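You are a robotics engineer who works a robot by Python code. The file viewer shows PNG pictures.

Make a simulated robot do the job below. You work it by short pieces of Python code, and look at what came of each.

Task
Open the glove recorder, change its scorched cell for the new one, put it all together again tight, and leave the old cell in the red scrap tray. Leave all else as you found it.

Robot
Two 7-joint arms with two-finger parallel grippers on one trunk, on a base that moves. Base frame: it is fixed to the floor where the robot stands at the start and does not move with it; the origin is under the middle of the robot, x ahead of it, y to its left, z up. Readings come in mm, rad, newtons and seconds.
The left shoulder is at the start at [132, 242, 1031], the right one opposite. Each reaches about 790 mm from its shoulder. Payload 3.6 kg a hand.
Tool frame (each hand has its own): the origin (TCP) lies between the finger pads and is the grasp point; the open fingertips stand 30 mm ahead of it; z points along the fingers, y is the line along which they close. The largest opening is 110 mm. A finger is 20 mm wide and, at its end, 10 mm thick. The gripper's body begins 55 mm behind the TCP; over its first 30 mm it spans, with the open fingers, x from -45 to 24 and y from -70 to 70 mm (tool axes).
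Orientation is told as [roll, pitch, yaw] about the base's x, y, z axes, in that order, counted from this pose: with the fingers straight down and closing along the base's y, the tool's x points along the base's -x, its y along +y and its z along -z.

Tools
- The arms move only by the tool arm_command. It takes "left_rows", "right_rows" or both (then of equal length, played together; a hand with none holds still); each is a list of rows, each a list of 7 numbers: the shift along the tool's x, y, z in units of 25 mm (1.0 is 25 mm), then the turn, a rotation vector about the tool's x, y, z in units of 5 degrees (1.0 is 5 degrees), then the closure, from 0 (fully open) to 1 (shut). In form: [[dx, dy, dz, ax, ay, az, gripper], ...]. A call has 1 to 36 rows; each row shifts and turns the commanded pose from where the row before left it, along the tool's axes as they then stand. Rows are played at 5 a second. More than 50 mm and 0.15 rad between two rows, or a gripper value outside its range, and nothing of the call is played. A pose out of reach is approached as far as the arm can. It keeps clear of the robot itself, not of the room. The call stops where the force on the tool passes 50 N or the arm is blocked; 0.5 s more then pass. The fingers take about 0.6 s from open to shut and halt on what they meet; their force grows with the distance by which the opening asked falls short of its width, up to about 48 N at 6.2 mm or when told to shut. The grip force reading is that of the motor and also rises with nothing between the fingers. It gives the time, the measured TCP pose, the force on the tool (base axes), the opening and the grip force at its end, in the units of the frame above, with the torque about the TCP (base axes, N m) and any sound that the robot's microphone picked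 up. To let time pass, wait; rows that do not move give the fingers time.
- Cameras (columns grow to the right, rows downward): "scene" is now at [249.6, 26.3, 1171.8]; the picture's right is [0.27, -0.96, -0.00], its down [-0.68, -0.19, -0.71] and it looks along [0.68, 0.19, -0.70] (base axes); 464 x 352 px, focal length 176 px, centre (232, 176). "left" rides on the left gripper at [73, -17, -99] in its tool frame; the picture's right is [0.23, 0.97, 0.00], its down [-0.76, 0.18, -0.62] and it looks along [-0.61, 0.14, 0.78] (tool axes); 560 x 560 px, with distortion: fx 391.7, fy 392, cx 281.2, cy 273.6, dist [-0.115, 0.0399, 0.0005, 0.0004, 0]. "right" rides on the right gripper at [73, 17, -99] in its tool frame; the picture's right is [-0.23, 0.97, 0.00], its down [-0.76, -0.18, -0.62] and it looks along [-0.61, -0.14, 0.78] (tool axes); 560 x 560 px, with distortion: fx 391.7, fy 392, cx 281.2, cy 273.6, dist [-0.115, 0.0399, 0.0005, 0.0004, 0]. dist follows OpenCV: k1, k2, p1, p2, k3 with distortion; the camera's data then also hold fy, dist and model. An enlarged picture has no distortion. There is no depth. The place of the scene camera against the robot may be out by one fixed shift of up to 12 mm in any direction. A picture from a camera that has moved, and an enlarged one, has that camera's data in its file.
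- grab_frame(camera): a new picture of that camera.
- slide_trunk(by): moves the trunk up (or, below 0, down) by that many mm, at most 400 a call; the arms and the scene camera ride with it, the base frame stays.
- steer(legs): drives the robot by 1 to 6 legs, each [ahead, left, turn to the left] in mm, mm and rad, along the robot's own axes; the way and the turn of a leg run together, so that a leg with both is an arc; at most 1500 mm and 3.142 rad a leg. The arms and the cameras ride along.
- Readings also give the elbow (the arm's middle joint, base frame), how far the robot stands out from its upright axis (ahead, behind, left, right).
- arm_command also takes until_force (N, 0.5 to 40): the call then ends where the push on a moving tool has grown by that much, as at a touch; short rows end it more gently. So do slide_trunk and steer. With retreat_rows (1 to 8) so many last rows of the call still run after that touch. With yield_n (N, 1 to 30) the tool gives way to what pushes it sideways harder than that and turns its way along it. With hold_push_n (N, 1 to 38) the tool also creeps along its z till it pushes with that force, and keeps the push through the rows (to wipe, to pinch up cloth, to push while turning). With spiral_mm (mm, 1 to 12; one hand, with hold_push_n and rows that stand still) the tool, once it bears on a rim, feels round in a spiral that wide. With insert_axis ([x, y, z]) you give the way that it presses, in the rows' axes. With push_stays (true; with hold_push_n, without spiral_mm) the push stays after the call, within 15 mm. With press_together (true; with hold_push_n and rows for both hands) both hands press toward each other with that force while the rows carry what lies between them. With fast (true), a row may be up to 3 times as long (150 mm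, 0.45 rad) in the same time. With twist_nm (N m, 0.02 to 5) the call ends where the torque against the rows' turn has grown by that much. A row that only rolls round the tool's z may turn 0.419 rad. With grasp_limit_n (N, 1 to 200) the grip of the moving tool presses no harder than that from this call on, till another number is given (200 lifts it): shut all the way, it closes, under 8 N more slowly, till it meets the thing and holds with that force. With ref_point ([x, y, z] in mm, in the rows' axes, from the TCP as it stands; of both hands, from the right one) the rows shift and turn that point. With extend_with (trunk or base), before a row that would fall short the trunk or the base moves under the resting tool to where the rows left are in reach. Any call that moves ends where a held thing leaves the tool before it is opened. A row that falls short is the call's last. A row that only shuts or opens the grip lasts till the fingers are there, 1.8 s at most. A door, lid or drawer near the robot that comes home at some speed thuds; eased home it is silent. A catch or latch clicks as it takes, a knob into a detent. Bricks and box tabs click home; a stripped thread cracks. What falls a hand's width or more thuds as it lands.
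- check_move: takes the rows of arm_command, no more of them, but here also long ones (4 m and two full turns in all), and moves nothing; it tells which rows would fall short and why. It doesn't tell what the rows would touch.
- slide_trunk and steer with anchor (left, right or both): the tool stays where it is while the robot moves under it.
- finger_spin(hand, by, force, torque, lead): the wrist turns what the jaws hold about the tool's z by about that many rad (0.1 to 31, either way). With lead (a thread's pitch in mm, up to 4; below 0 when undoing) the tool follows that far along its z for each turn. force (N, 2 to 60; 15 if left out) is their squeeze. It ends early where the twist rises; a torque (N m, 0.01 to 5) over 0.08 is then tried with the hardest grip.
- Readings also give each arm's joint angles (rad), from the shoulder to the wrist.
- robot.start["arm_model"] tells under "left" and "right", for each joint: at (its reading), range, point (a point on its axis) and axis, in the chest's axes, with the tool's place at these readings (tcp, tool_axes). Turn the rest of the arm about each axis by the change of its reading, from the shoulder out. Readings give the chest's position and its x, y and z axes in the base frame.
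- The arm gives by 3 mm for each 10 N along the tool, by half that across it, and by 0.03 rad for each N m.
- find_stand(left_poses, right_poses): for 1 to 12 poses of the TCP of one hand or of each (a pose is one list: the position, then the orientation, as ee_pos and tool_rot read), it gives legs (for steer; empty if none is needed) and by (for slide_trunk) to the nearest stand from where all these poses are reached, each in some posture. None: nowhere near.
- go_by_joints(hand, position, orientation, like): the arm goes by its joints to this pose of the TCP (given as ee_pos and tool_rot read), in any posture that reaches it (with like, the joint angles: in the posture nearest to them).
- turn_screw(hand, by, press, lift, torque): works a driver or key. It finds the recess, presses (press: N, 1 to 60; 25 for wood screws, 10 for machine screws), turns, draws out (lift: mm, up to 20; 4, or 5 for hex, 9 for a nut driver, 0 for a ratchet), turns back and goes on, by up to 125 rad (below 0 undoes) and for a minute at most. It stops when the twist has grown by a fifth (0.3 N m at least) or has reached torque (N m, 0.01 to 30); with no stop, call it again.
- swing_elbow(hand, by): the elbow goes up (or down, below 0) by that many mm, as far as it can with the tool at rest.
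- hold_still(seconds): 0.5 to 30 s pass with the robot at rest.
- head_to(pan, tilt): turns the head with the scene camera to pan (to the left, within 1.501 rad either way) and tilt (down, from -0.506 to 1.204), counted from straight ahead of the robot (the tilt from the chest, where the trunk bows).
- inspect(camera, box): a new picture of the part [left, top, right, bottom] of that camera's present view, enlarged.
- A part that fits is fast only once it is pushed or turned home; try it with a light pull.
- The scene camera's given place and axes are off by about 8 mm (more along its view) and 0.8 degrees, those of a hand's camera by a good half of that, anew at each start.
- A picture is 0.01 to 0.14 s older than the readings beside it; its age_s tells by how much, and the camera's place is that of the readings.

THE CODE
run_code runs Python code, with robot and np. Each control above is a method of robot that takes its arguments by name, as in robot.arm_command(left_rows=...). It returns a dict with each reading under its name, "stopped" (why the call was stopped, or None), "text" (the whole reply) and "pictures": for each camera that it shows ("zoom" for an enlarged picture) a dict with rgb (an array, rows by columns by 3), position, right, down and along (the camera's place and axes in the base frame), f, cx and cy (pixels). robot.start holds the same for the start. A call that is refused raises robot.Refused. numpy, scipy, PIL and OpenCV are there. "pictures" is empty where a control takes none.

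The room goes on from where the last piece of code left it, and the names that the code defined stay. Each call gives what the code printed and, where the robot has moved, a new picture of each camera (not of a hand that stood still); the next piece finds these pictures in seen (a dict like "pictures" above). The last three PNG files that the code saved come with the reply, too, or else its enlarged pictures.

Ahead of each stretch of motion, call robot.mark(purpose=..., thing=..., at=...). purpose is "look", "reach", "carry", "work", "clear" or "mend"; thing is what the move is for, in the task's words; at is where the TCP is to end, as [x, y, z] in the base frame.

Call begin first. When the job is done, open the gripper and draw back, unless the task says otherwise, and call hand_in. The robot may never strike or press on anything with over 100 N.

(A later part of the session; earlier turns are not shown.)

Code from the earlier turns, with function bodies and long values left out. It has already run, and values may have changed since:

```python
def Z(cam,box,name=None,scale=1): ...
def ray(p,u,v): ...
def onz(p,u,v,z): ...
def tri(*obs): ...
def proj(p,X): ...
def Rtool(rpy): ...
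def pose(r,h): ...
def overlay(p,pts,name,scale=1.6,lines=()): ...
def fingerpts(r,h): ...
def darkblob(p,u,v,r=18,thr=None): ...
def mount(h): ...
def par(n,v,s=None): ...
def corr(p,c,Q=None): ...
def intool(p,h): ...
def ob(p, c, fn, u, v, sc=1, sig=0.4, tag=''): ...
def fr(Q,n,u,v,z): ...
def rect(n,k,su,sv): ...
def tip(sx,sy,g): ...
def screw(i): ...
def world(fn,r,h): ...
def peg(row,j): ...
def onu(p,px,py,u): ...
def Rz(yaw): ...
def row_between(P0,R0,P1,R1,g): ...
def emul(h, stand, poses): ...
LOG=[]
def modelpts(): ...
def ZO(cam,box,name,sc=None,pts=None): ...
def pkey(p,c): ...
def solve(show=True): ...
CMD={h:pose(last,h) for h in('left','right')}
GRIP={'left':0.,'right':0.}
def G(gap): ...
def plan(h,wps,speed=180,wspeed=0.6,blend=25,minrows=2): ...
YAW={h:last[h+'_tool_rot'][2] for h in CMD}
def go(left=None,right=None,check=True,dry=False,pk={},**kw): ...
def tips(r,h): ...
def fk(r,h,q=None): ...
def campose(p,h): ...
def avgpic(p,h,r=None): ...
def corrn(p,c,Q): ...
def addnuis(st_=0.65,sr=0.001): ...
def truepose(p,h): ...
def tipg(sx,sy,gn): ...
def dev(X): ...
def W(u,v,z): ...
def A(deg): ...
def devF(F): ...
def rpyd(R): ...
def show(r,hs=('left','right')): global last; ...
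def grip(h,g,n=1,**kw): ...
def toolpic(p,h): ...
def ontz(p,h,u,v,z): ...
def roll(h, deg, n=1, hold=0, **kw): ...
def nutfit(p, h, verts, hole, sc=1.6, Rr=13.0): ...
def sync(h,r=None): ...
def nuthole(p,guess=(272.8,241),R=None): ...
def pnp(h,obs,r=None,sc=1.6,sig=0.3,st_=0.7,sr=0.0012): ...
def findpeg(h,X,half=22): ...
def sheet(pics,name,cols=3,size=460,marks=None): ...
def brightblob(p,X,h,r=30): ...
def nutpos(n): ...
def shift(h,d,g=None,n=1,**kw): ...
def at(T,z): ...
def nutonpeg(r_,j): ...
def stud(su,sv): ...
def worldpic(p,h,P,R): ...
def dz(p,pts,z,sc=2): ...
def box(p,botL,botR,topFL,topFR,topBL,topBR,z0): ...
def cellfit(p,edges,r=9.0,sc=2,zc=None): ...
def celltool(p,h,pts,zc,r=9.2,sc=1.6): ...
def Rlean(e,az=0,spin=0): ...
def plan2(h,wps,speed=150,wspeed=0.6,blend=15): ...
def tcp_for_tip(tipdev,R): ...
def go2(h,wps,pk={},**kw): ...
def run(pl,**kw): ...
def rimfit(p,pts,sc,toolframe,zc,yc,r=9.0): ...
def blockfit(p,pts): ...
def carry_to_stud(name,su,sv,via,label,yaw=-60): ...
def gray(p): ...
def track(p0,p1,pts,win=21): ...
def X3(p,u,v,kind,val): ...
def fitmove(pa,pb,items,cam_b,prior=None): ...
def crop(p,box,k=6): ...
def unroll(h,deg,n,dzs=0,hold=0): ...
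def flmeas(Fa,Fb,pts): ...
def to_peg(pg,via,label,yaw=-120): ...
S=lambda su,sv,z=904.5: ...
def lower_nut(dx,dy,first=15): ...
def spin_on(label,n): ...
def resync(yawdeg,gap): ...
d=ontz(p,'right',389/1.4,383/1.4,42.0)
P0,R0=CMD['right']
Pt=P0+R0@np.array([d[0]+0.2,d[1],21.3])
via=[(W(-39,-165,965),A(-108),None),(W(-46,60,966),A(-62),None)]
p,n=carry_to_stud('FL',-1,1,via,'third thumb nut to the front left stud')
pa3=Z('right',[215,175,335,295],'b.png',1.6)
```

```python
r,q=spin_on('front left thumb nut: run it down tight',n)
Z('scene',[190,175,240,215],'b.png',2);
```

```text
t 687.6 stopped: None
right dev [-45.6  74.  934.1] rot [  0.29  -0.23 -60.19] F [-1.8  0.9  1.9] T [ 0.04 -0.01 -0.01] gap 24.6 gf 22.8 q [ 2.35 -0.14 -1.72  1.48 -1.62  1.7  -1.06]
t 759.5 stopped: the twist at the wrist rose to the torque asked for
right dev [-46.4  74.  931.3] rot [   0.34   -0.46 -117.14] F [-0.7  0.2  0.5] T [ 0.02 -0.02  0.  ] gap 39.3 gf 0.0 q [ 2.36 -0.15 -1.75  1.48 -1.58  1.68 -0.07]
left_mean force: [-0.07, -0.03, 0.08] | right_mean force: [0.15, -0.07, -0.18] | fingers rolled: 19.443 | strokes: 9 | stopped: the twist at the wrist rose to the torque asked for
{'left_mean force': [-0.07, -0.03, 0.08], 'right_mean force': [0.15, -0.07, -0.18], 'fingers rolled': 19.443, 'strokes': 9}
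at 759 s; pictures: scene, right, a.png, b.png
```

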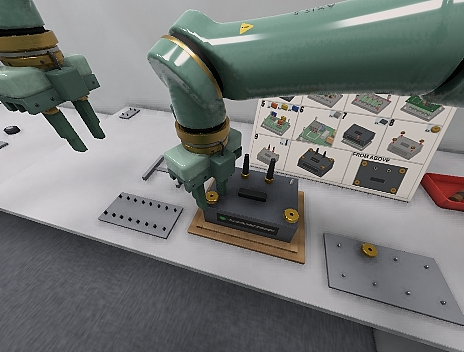

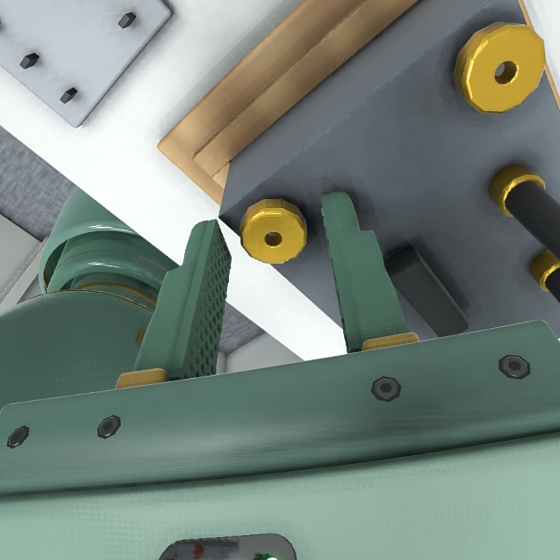

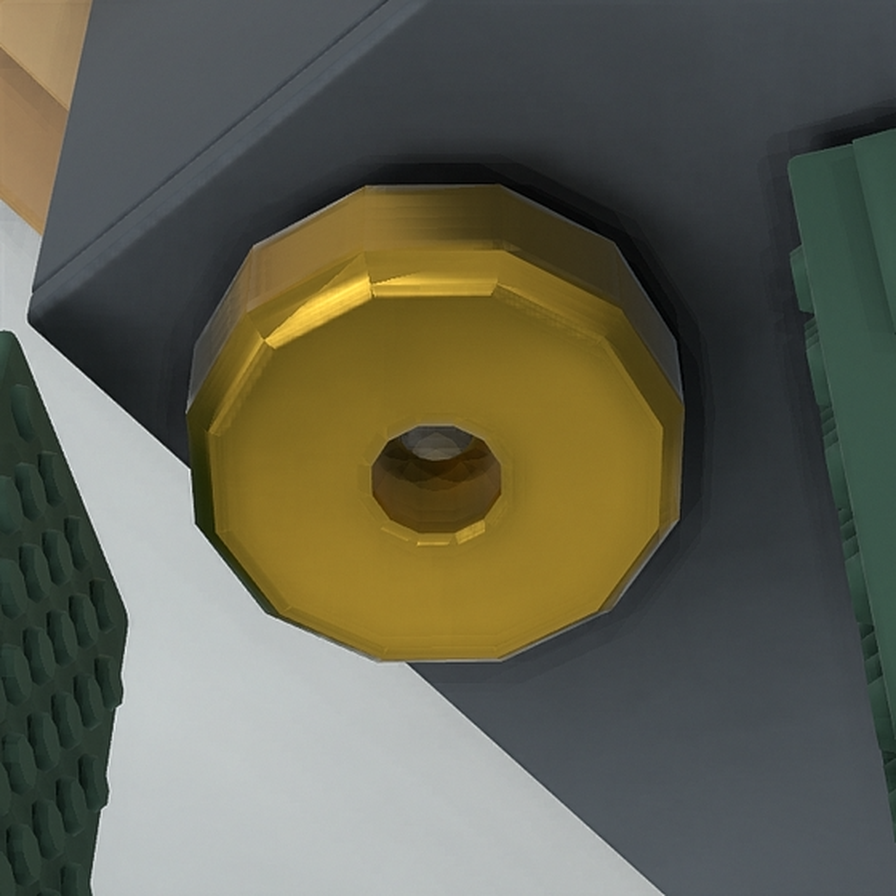

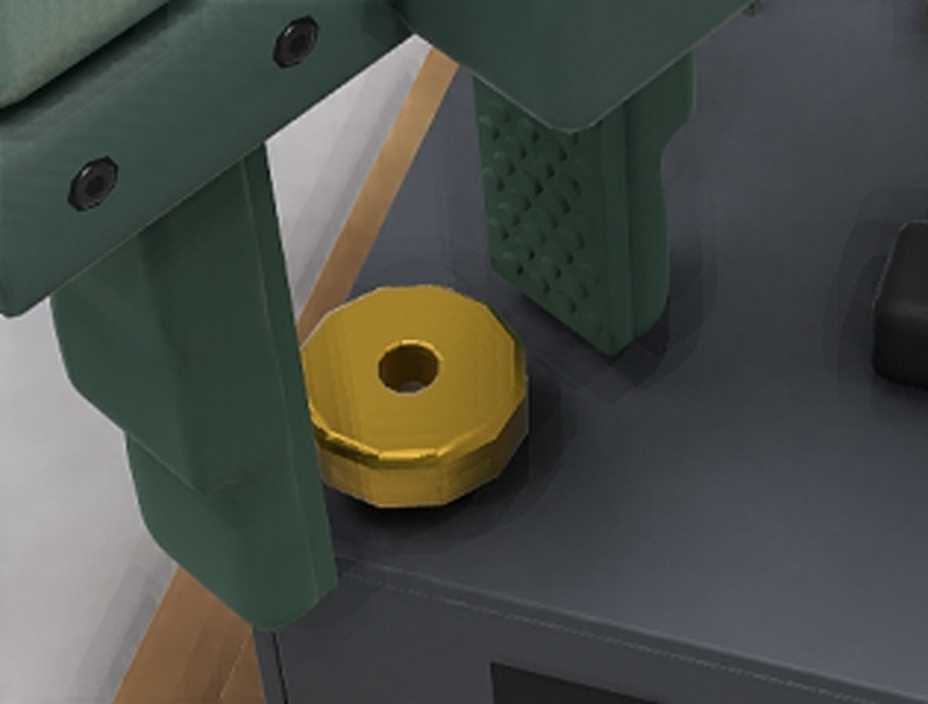

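```python
resync(-117,39.3)
c=dev(CMD['right'][0])
p,n=to_peg((1,1),[(W(-46,55,962),None,None),(W(-42,-150,962),A(-105),None),(W(-37,-228,925),A(-100),None)],'last thumb nut on its peg',yaw=-100)
```

```text
sync right [-45.92  73.99 930.62] [   0.32   -0.47 -117.08]
t 762.6 stopped: None
right dev [ -37.8 -233.6  884.3] rot [  0.     0.29 -99.84] F [0.1 0.2 0.2] T [-0.    0.03 -0.03] gap 38.6 gf 0.0 q [ 2.41  0.83 -1.99  2.2  -1.78  1.61 -0.62]
 err right [-0.8  0.8  0.3]
[ -37.52 -234.2   883.03] [ -0.     0.3  -99.93]
at 763 s; pictures: scene, right, a.png
```

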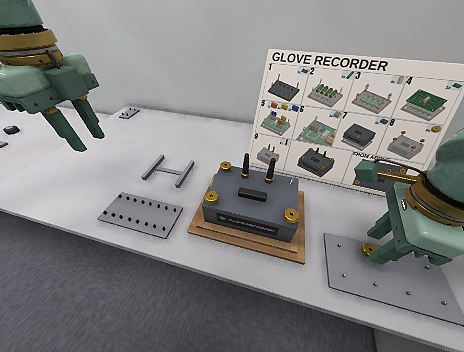

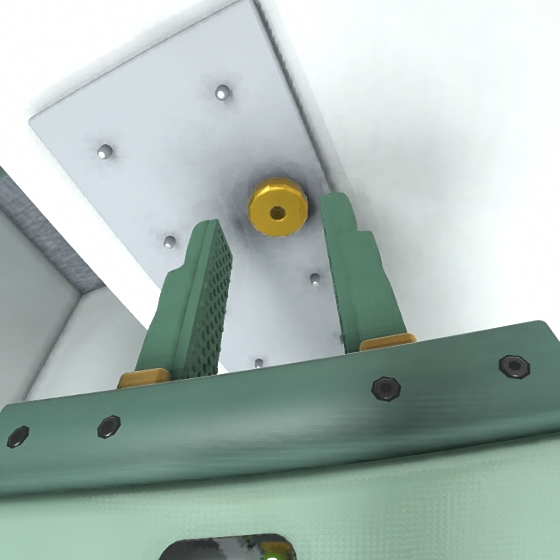

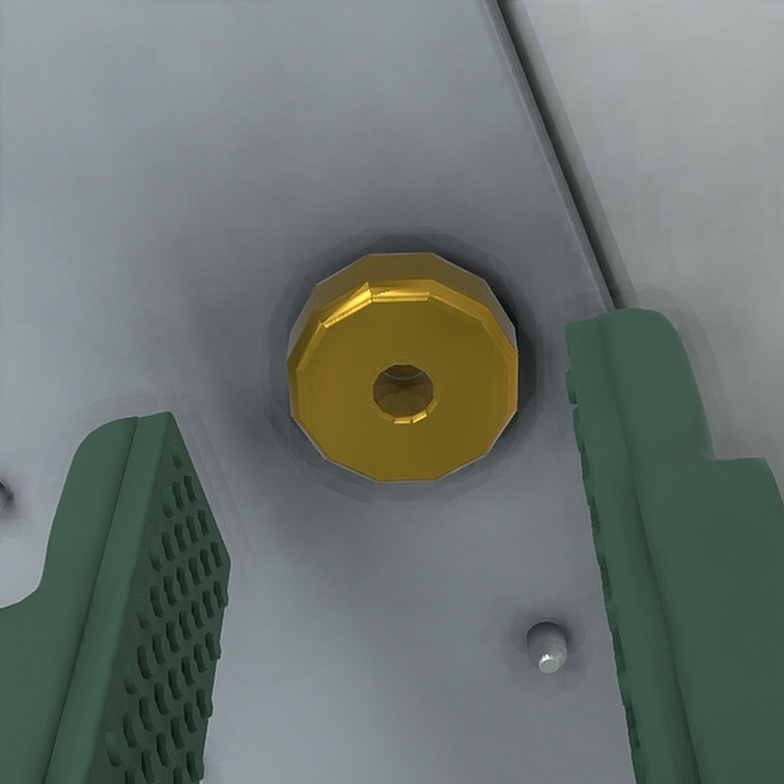

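```python
d=ontz(p,'right',403/1.4,392/1.4,42.3);print(d)
P0,R0=CMD['right'];Pt=P0+R0@np.array([d[0]+0.2,d[1],21.6])
r=go(right=[(Pt,None,G(34))],pk=dict(speed=70,blend=5))
pa4=Z('right',[215,175,335,295],'b.png',1.6)
```

```text
[-0.6   1.44 42.3 ]
t 763.5 stopped: None
right dev [ -35.7 -234.3  862.3] rot [ -0.17   0.46 -99.9 ] F [0.6 0.3 0.7] T [0.02 0.02 0.  ] gap 33.8 gf 0.0 q [ 2.36  0.83 -2.01  2.2  -1.83  1.57 -0.59]
 err right [-0.   0.8 -0.1]
at 764 s; pictures: scene, right, b.png
```

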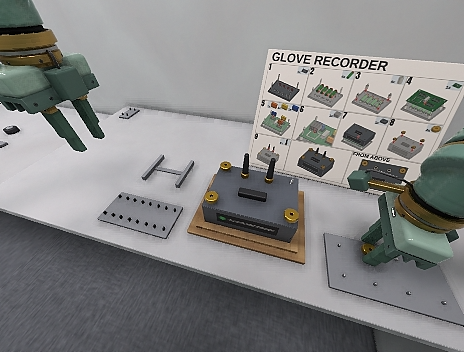

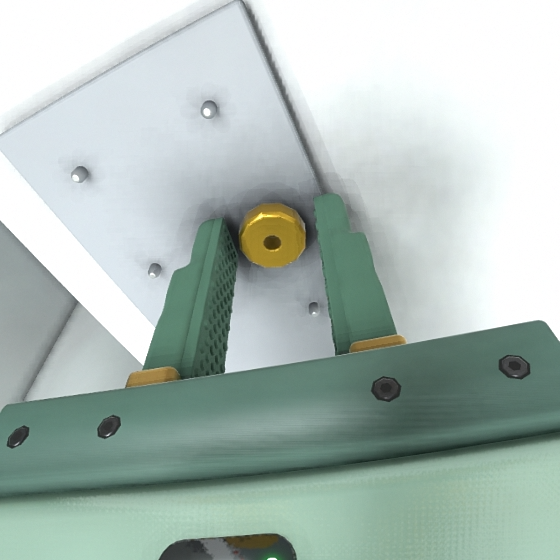

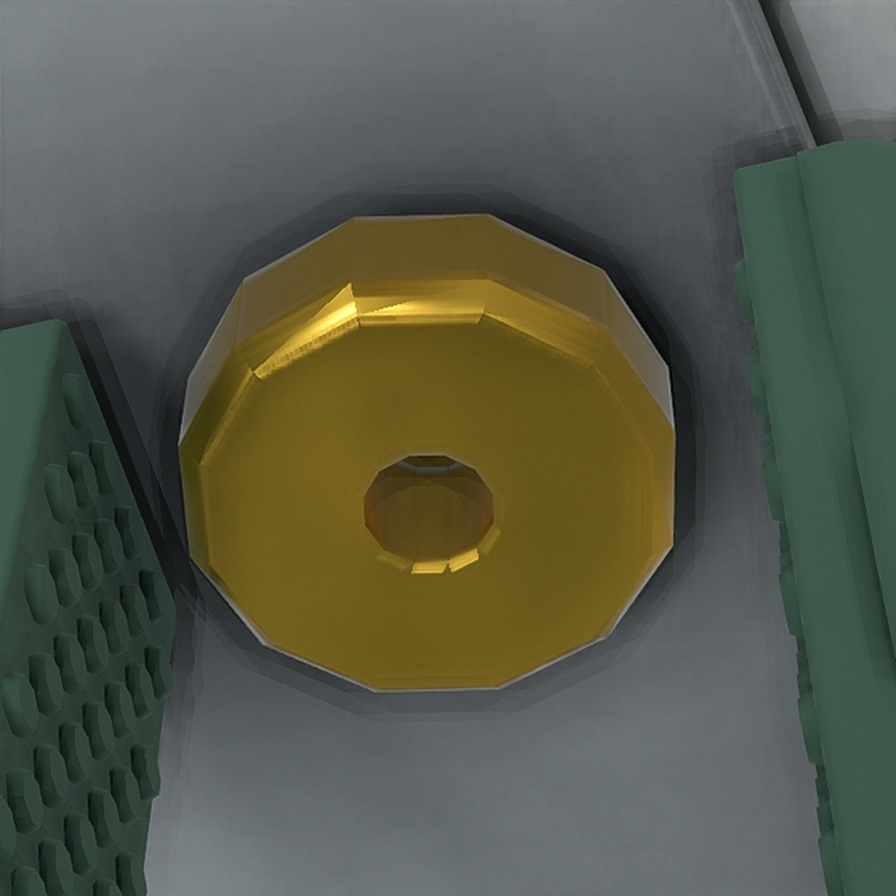

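```python
via=[(W(-15,-190,962),A(-88),None),(W(42,-84,967),A(-62),None)]
p,n=carry_to_stud('BR',1,-1,via,'last thumb nut to the back right stud')
pa4=Z('right',[215,175,335,295],'b.png',1.6)
print(n)
```

```text
t 764.7 stopped: None
right dev [ -35.6 -235.1  862.2] rot [  0.06   0.29 -99.78] F [-2.7 -1.1  1.8] T [-0.03  0.05  0.02] gap 23.2 gf 22.8 q [ 2.36  0.83 -2.01  2.2  -1.83  1.57 -0.59]
left_mean force: [-0.06, -0.02, 0.0] | right_mean force: [-0.75, -0.37, 0.71]
{'left_mean force': [-0.06, -0.02, 0.0], 'right_mean force': [-0.75, -0.37, 0.71]}
t 767.0 stopped: None
right dev [ 46.1 -75.4 959.7] rot [  0.     0.34 -59.79] F [-0.6  1.1 -0.1] T [-0.   -0.01  0.  ] gap 23.2 gf 23.2 q [ 2.41  0.25 -1.86  1.55 -1.6   1.74 -1.44]
 err right [ 0.2 -1.5  1.7]
[ 46.44 -75.21 958.81] [  0.15   0.12 -59.72]
[ 45.94 -73.94 905.  ]
at 767 s; pictures: scene, right, a.png, b.png
```

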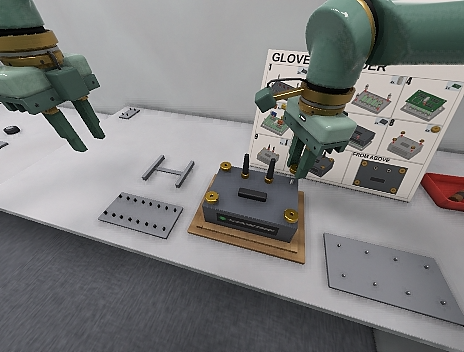

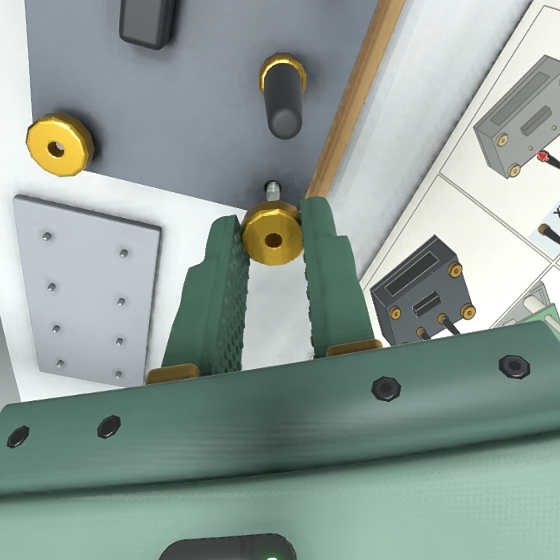

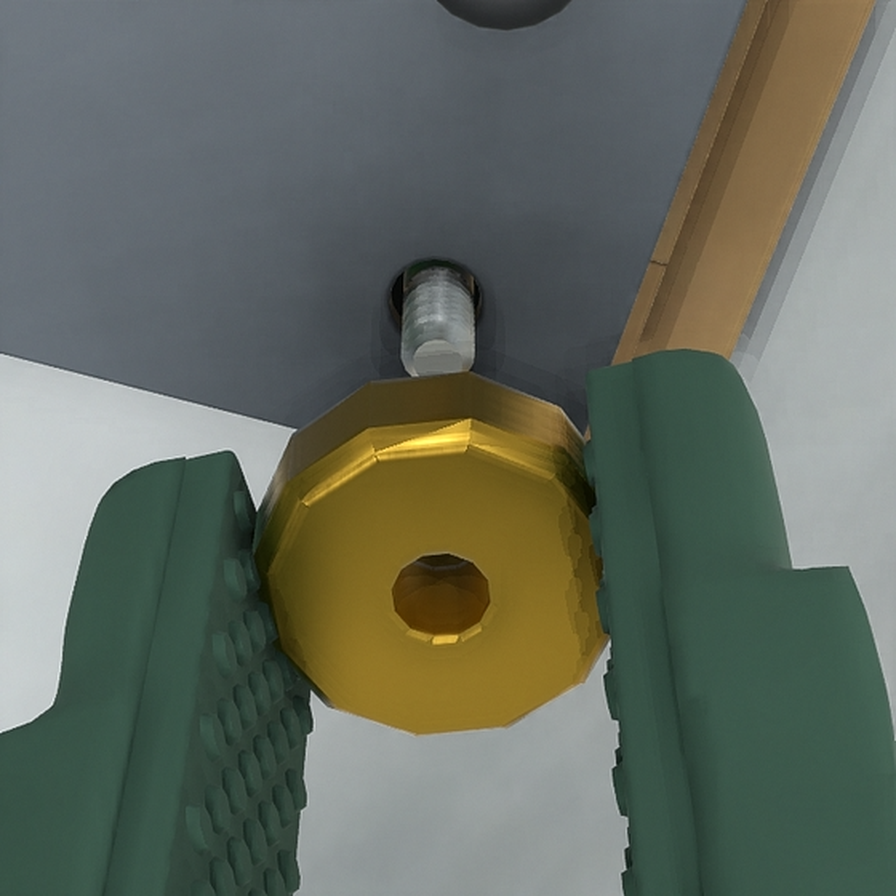

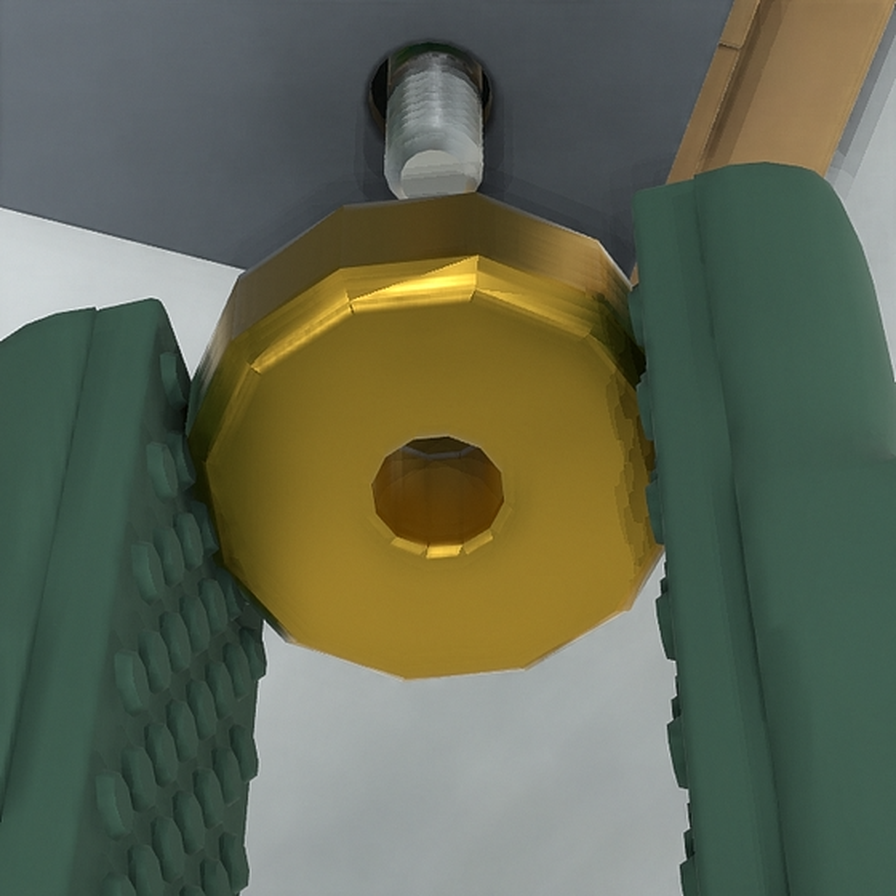

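```python
print([ontz(pa4,'right',435/1.6,175/1.6,z) for z in (53,54,55)],[ontz(pa4,'right',438/1.6,491/1.6,z) for z in (20.8,21.5)])
pFR=Z('right',[10,95,110,195],'b.png',1.6)
```

```text
[array([ 1.42, -0.05, 53.  ]), array([ 0.91, -0.19, 54.  ]), array([ 0.41, -0.33, 55.  ])] [array([ 0.6 ,  0.14, 20.8 ]), array([ 0.15,  0.02, 21.5 ])]
at 767 s; pictures: b.png
```

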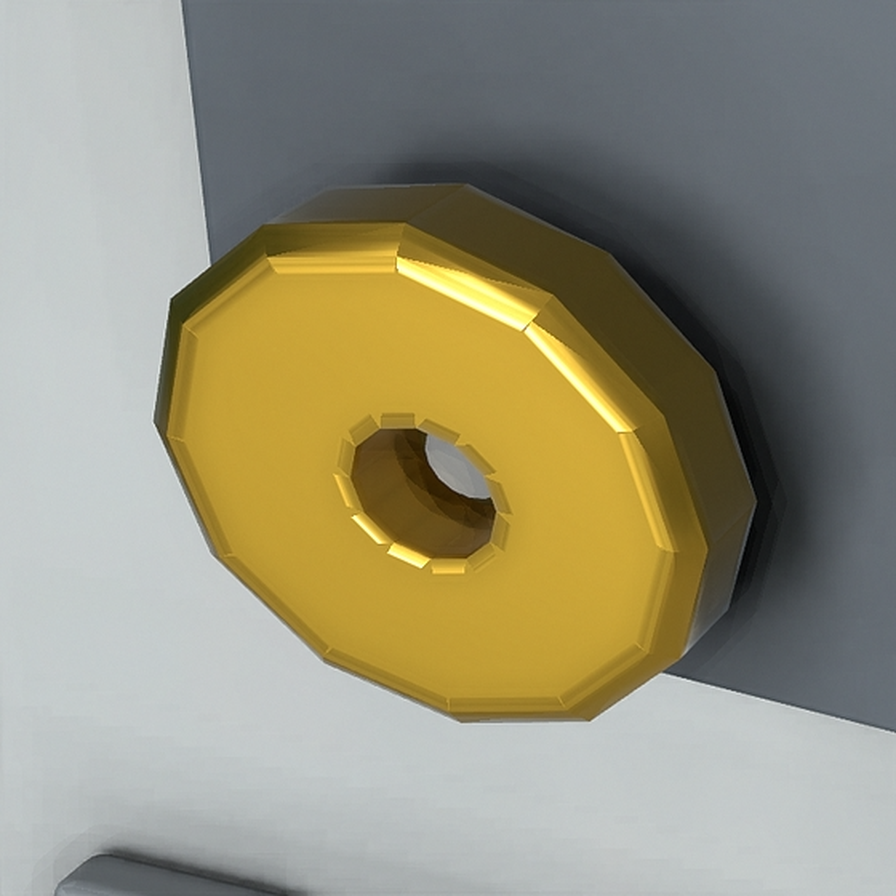

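```python
P,R=pnp('right',[(pa4,S(1,-1),435,175),(pFR,S(-1,-1,909.3),423,493)])
s=R.T@(S(1,-1)-P);print('stud in tool',s)
dx=float(np.clip((s[0]+0.8)/2-0.35,-0.5,1.0));dy=-0.3;print(dx,dy)
r,q=lower_nut(dx,dy,first=16)
Z('scene',[270,160,320,200],'b.png',2);
```

```text
pnp [ 46.43 -74.34 959.33] [  0.1    0.23 -59.81] cmd [ 45.94 -73.94 958.  ] res [ 0.1  0.8  0.  -0.9]
stud in tool [ 0.37 -0.32 54.83]
0.23660880156189057 -0.3
t 769.5 stopped: stopped in row 9 (right hand): the force on the tool changed by as much as was asked; the commanded pose now lies on the row's line, as far along as the tool got
right dev [ 45.3 -73.9 933.6] rot [  0.11   0.34 -59.79] F [ 1.4 -0.3 -1.1] T [ 0.01 -0.06  0.  ] gap 23.2 gf 23.1 q [ 2.36  0.26 -1.87  1.59 -1.63  1.68 -1.38]
stopped in row 9 (right hand): the force on the tool changed by as much as was asked; the commanded pose now lies on the row's line, as far along as the tool got
{'stopped in row 9 (right hand)': "the force on the tool changed by as much as was asked; the commanded pose now lies on the row's line, as far along as the tool got"}
[ 47.85 -74.03 932.57]
at 769 s; pictures: scene, right, a.png, b.png
```

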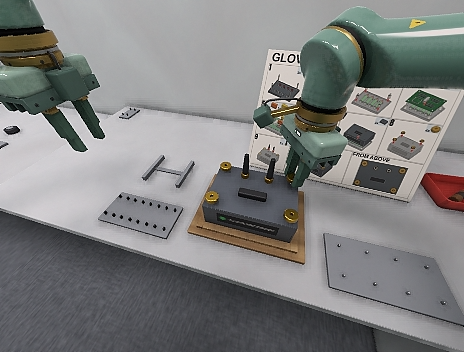

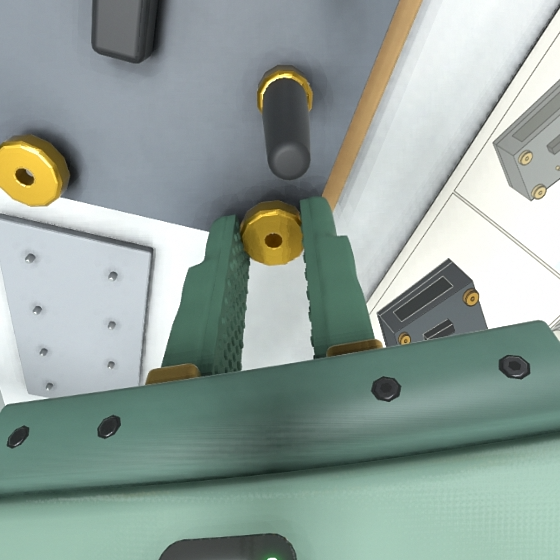

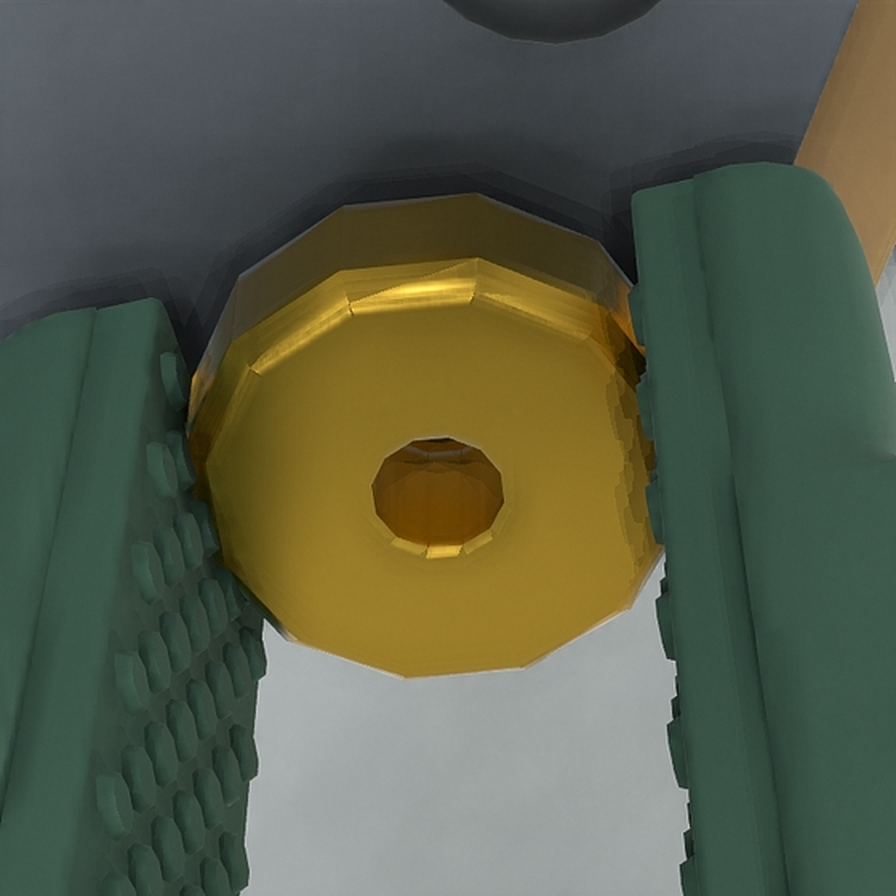

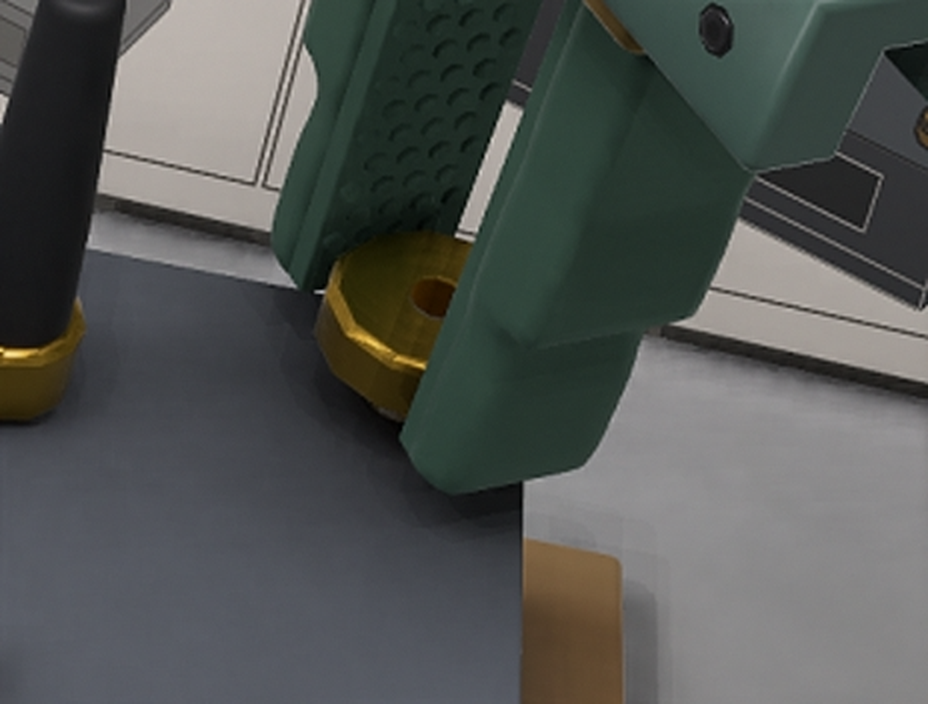

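```python
r,q=spin_on('back right thumb nut: run it down tight',n)
Z('scene',[270,160,320,200],'b.png',2);
```

```text
t 769.8 stopped: None
right dev [ 45.3 -73.8 933.6] rot [  0.11   0.34 -59.79] F [ 1.5 -1.4  1.3] T [ 0.04 -0.02 -0.04] gap 23.2 gf 22.9 q [ 2.36  0.26 -1.87  1.58 -1.63  1.68 -1.38]
t 834.3 stopped: the twist at the wrist rose to the torque asked for
right dev [ 45.5 -74.2 933.5] rot [  0.    -0.29 141.55] F [ 0.2 -0.  -0.5] T [0.02 0.03 0.02] gap 36.8 gf 0.0 q [ 2.25  0.28 -1.73  1.58 -1.8   1.83  1.36]
left_mean force: [-0.2, -0.03, 0.12] | right_mean force: [-0.33, -0.17, -0.42] | fingers rolled: 19.129 | strokes: 8 | stopped: the twist at the wrist rose to the torque asked for
{'left_mean force': [-0.2, -0.03, 0.12], 'right_mean force': [-0.33, -0.17, -0.42], 'fingers rolled': 19.129, 'strokes': 8}
at 834 s; pictures: scene, right, a.png, b.png
```

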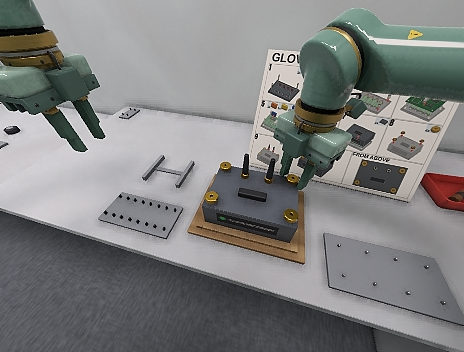

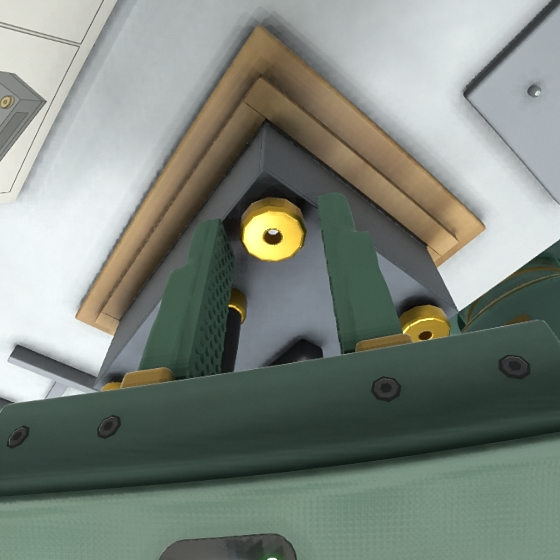

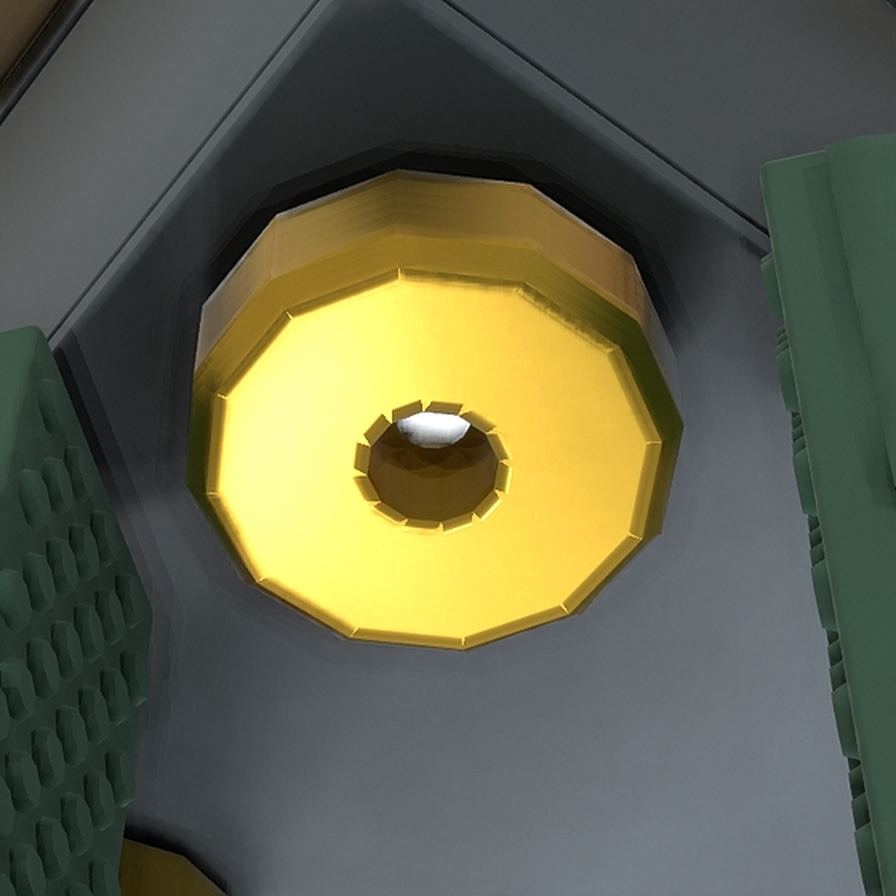

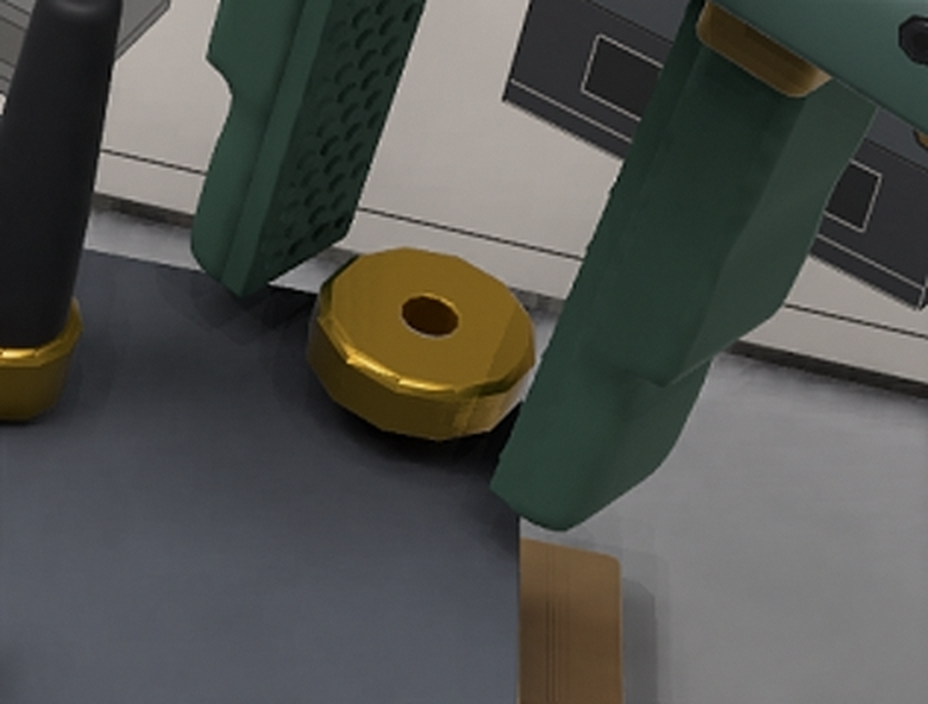

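```python
for i,l in enumerate(LOG):
    t=l.get('t')
    if t and 480<t<603 and 'right_tool_rot' in l:
        print(i,t,np.round(dev(l['right_ee_pos']),1),round(rpyd(pose(l,'right')[1])[2],1),'gap',l['right_finger_gap'],'Tz',l['right_wrist_torque'][2],l.get('fingers rolled'),str(l.get('stopped'))[:40])
print([ (l['t'],l.get('fingers rolled'),l.get('strokes'),str(l.get('stopped'))[:50]) for l in LOG if 'fingers rolled' in l])
```

```text
73 482.6 [ -59.7 -260.3  960.9] -60.0 gap 38.1 Tz 0.01 None None
74 483.4 [ -59.7 -260.3  960.7] -60.0 gap 38.1 Tz 0.02 None None
75 484.4 [ -59.6 -260.3  960.8] -60.0 gap 38.1 Tz 0.01 None None
76 488.4 [ -59.1 -260.3  960.4] -60.0 gap 38.1 Tz 0.02 None None
77 492.4 [ -59.5 -260.5  960.6] -60.0 gap 38.1 Tz 0.03 None stopped in row 17 (left hand): the force
78 492.9 [ -59.6 -260.5  960.6] -60.0 gap 38.1 Tz -0.03 None None
79 496.3 [ -91.7 -235.1  862.4] -60.1 gap 36.0 Tz 0.0 None None
80 497.4 [ -93.  -234.2  862.2] -60.1 gap 23.1 Tz 0.02 None None
81 500.0 [-45.9 -73.8 957.9] -60.1 gap 23.1 Tz 0.04 None None
82 502.6 [-46.7 -73.4 933.1] -60.1 gap 23.1 Tz 0.0 None stopped in row 10 (right hand): the forc
83 502.9 [-46.7 -73.4 933.1] -60.1 gap 23.1 Tz 0.01 None None
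84 546.9 [-45.8 -74.  932.3] -175.4 gap 37.7 Tz -0.02 12.043 the twist at the wrist rose to the torqu
85 548.2 [-46.2 -73.9 931.9] -175.4 gap 23.3 Tz -0.03 None None
86 548.9 [-46.2 -73.6 932. ] -177.6 gap 23.4 Tz 0.23 None None
87 550.0 [-46.3 -73.7 931.9] -186.6 gap 23.4 Tz -0.1 None stopped in row 3 (right hand): the torqu
88 550.9 [-45.7 -73.9 931.9] -171.3 gap 23.4 Tz -0.19 None None
89 551.6 [-45.8 -73.9 931.9] -151.2 gap 23.4 Tz -0.06 None None
90 553.5 [-45.7 -73.9 932.3] -11.2 gap 23.4 Tz 0.03 None None
91 554.1 [-46.1 -74.  932.8] -11.2 gap 34.5 Tz -0.03 None None
92 557.5 [-17.8  -1.1 929.6] -89.9 gap 28.5 Tz -0.01 None None
93 558.9 [-17.1  -1.6 930.2] -89.9 gap 15.3 Tz 0.02 None None
94 559.8 [-16.7  -0.2 929.8] -89.9 gap 15.3 Tz -0.01 None None
95 561.4 [-17.   -0.5 927.4] -90.0 gap 15.3 Tz -0.09 None None
96 562.1 [-16.8   0.3 926.3] -90.0 gap 36.3 Tz 0.03 None None
97 564.1 [-48.9 -75.6 952.2] -60.0 gap 37.4 Tz -0.02 None None
98 565.1 [-47.  -71.8 932. ] -60.0 gap 35.3 Tz 0.01 None None
99 600.6 [-46.3 -74.  932.2] 143.8 gap 37.6 Tz 0.03 9.599 the twist at the wrist rose to the torqu
[(81.2, -17.977, 7, 'None'), (97.3, -3.142, 2, 'it has come off its thread and is still held'), (179.4, -18.675, 7, 'None'), (195.6, -3.142, 2, 'it has come off its thread and is still held'), (276.4, -17.977, 7, 'None'), (292.2, -3.142, 2, 'it has come off its thread and is still held'), (373.3, -17.802, 7, 'None'), (389.7, -3.142, 2, 'it has come off its thread and is still held'), (546.9, 12.043, 6, 'the twist at the wrist rose to the torque asked fo'), (600.6, 9.599, 5, 'the twist at the wrist rose to the torque asked fo'), (676.2, 19.286, 8, 'the twist at the wrist rose to the torque asked fo'), (759.5, 19.443, 9, 'the twist at the wrist rose to the torque asked fo'), (834.3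, 19.129, 8, 'the twist at the wrist rose to the torque asked fo')]
at 834 s; pictures: none, as the robot has not moved
```

```python
resync(-218,36.8)
c=dev(CMD['right'][0]);n=dev(stud(-1,-1))
robot.mark(purpose='reach',thing='front right thumb nut, for the final tightening',at=list(W(n[0],n[1],931)))
r=go(right=[(W(c[0],c[1],954),None,None),(W(25,-88,957),A(-203),None),(W(n[0],n[1],951),A(-150),G(38))],pk=dict(blend=12,speed=150,wspeed=0.7))
p=Z('right',[195,115,355,315],'a.png',1.4)
print(dev(campose(p,'right')[0]))
```

```text
sync right [ 45.33 -74.15 932.81] [  0.    -0.39 141.58]
t 836.9 stopped: None
right dev [-45.8 -73.8 950.3] rot [   0.11    0.4  -149.63] F [-0.3 -0.6 -0.2] T [ 0.    0.   -0.01] gap 37.5 gf 0.1 q [ 2.34  0.34 -1.67  1.93 -1.72  1.78  0.47]
 err right [ 0.2  0.1 -0.7]
[-46.61 -73.84 950.08]
at 837 s; pictures: scene, right, a.png
```

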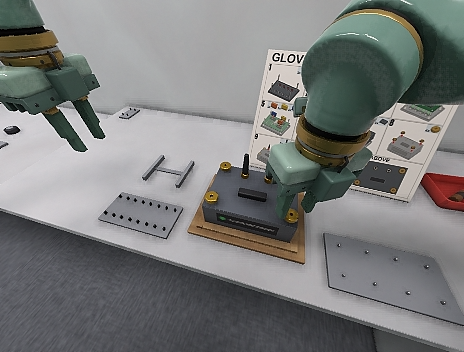

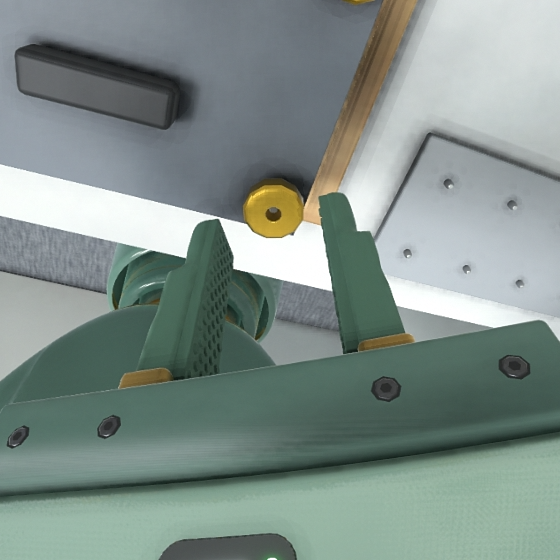

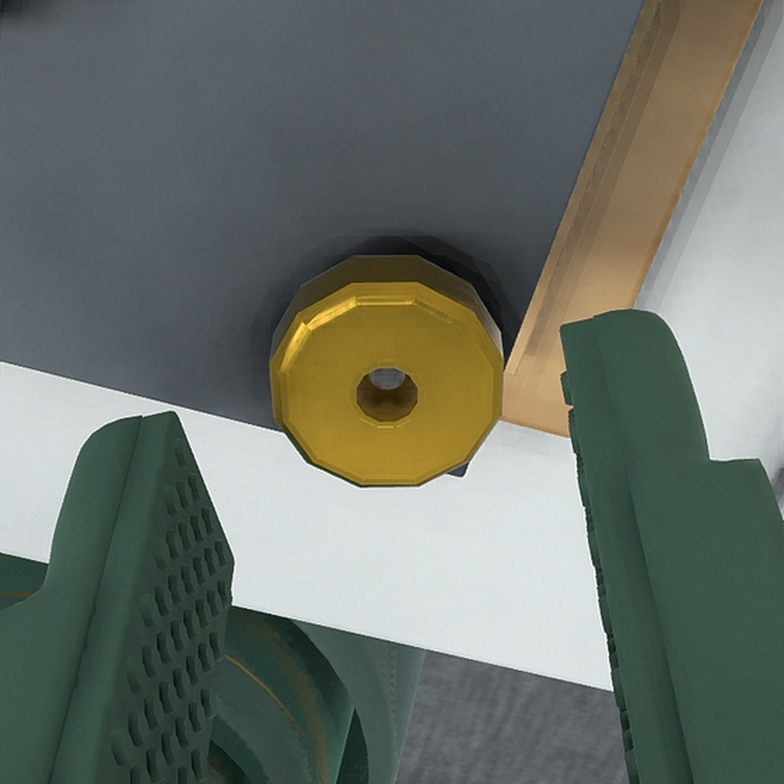

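```python
d=ontz(p,'right',387/1.4,395/1.4,41.0);print(d)
Sq0=Z('scene',[265,195,315,233])
P0,R0=CMD['right'];Pt=P0+R0@np.array([d[0],d[1],20.0])
r=go(right=[(Pt,None,G(35))],pk=dict(speed=70,blend=5))
qa=Z('right',[215,175,335,295],'a.png',1.6)
robot.mark(purpose='work',thing='front right thumb nut: final tightening',at=list(Pt))
r=robot.finger_spin(hand='right',by=1.4,force=20,torque=0.2,lead=1.0);show(r,['right'])
qb=Z('right',[215,175,335,295],'b.png',1.6)
```

```text
[ 0.18 -0.14 41.  ]
t 838.1 stopped: None
right dev [-46.6 -72.7 929.5] rot [   0.      0.4  -149.86] F [-0.2 -0.1 -1.2] T [ 0.01  0.01 -0.04] gap 35.3 gf 0.0 q [ 2.3   0.34 -1.69  1.95 -1.75  1.75  0.5 ]
 err right [-0.7  0.9 -1.5]
t 848.9 stopped: the twist at the wrist rose to the torque asked for
right dev [-45.8 -73.6 931.7] rot [   0.06   -0.17 -172.95] F [-0.2 -0.6 -0.7] T [-0.01 -0.01  0.01] gap 39.5 gf 0.0 q [ 2.28  0.34 -1.67  1.95 -1.77  1.78  0.89]
left_mean force: [0.28, 0.1, -0.12] | right_mean force: [-0.08, -0.13, -0.01] | fingers rolled: 0.367 | strokes: 2 | stopped: the twist at the wrist rose to the torque asked for
{'left_mean force': [0.28, 0.1, -0.12], 'right_mean force': [-0.08, -0.13, -0.01], 'fingers rolled': 0.367, 'strokes': 2}
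at 849 s; pictures: scene, right, a.png, b.png
```

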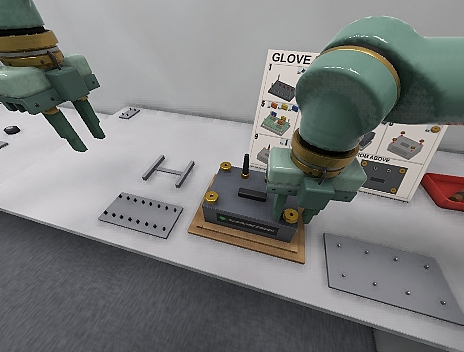

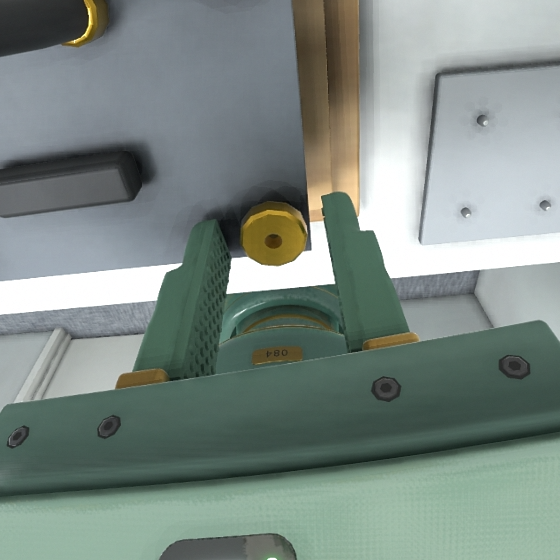

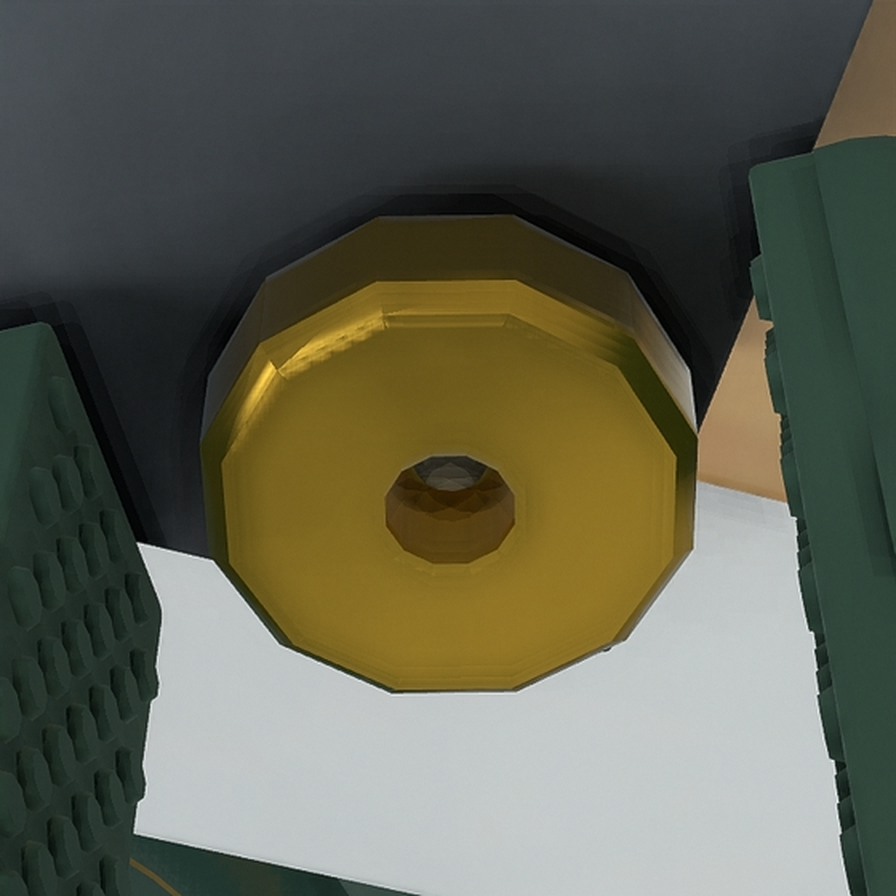

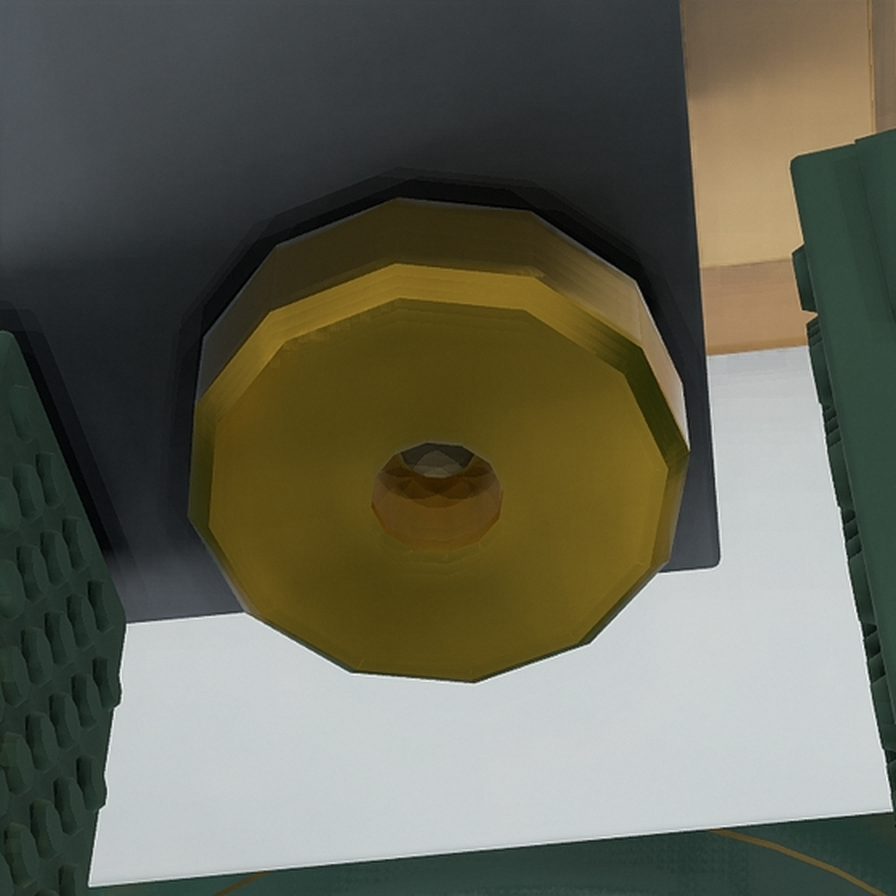

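```python
T0=Z('scene',[404,160,464,222],'c.png',1.6)
resync(-173,39.5)
c=dev(CMD['right'][0])
robot.mark(purpose='clear',thing='glove recorder, closed again',at=list(W(-110,-220,1020)))
wp=[(W(c[0],c[1],968),None,None),(W(-110,-220,1020),A(-135),0.0)]
pl=plan('right',wp,blend=20,speed=160)
N=len(pl[0]);gl=np.linspace(GRIP['left'],0,N+1)[1:]
lrows=[[0,0,0,0,0,0,float(max(0,g))] for g in gl]
t=robot.check_move(right_rows=pl[0],left_rows=lrows)['text'];print(t)
if 'every row is in reach' in t:
    r=robot.arm_command(right_rows=pl[0],left_rows=lrows);CMD['right']=pl[1];YAW['right']=pl[2];GRIP['right']=0;GRIP['left']=0
    show(r)
Z('scene',[180,140,320,270],'a.png',2);
Z('left',[140,180,420,400],'b.png',1.5);
```

```text
sync right [-46.29 -73.73 930.85] [   0.06   -0.21 -172.97]
every row is in reach
t 851.2 stopped: None
left dev [ -41.4  309.2 1010.1] rot [ -0.06  -0.23 -89.81] F [-0.5  0.3 -0.4] T [ 0.01 -0.03  0.05] gap 110.0 gf 0.0 q [ 2.59  1.23 -1.8   1.99  2.86 -2.38  0.12]
right dev [-110.5 -220.1 1019.8] rot [   0.     -0.11 -134.79] F [ 0.2 -0.2  0.2] T [-0.02 -0.04  0.02] gap 110.0 gf 0.0 q [ 2.56  0.85 -1.6   2.25 -1.62  2.04 -0.05]
at 851 s; pictures: scene, right, left, c.png, a.png, b.png
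```

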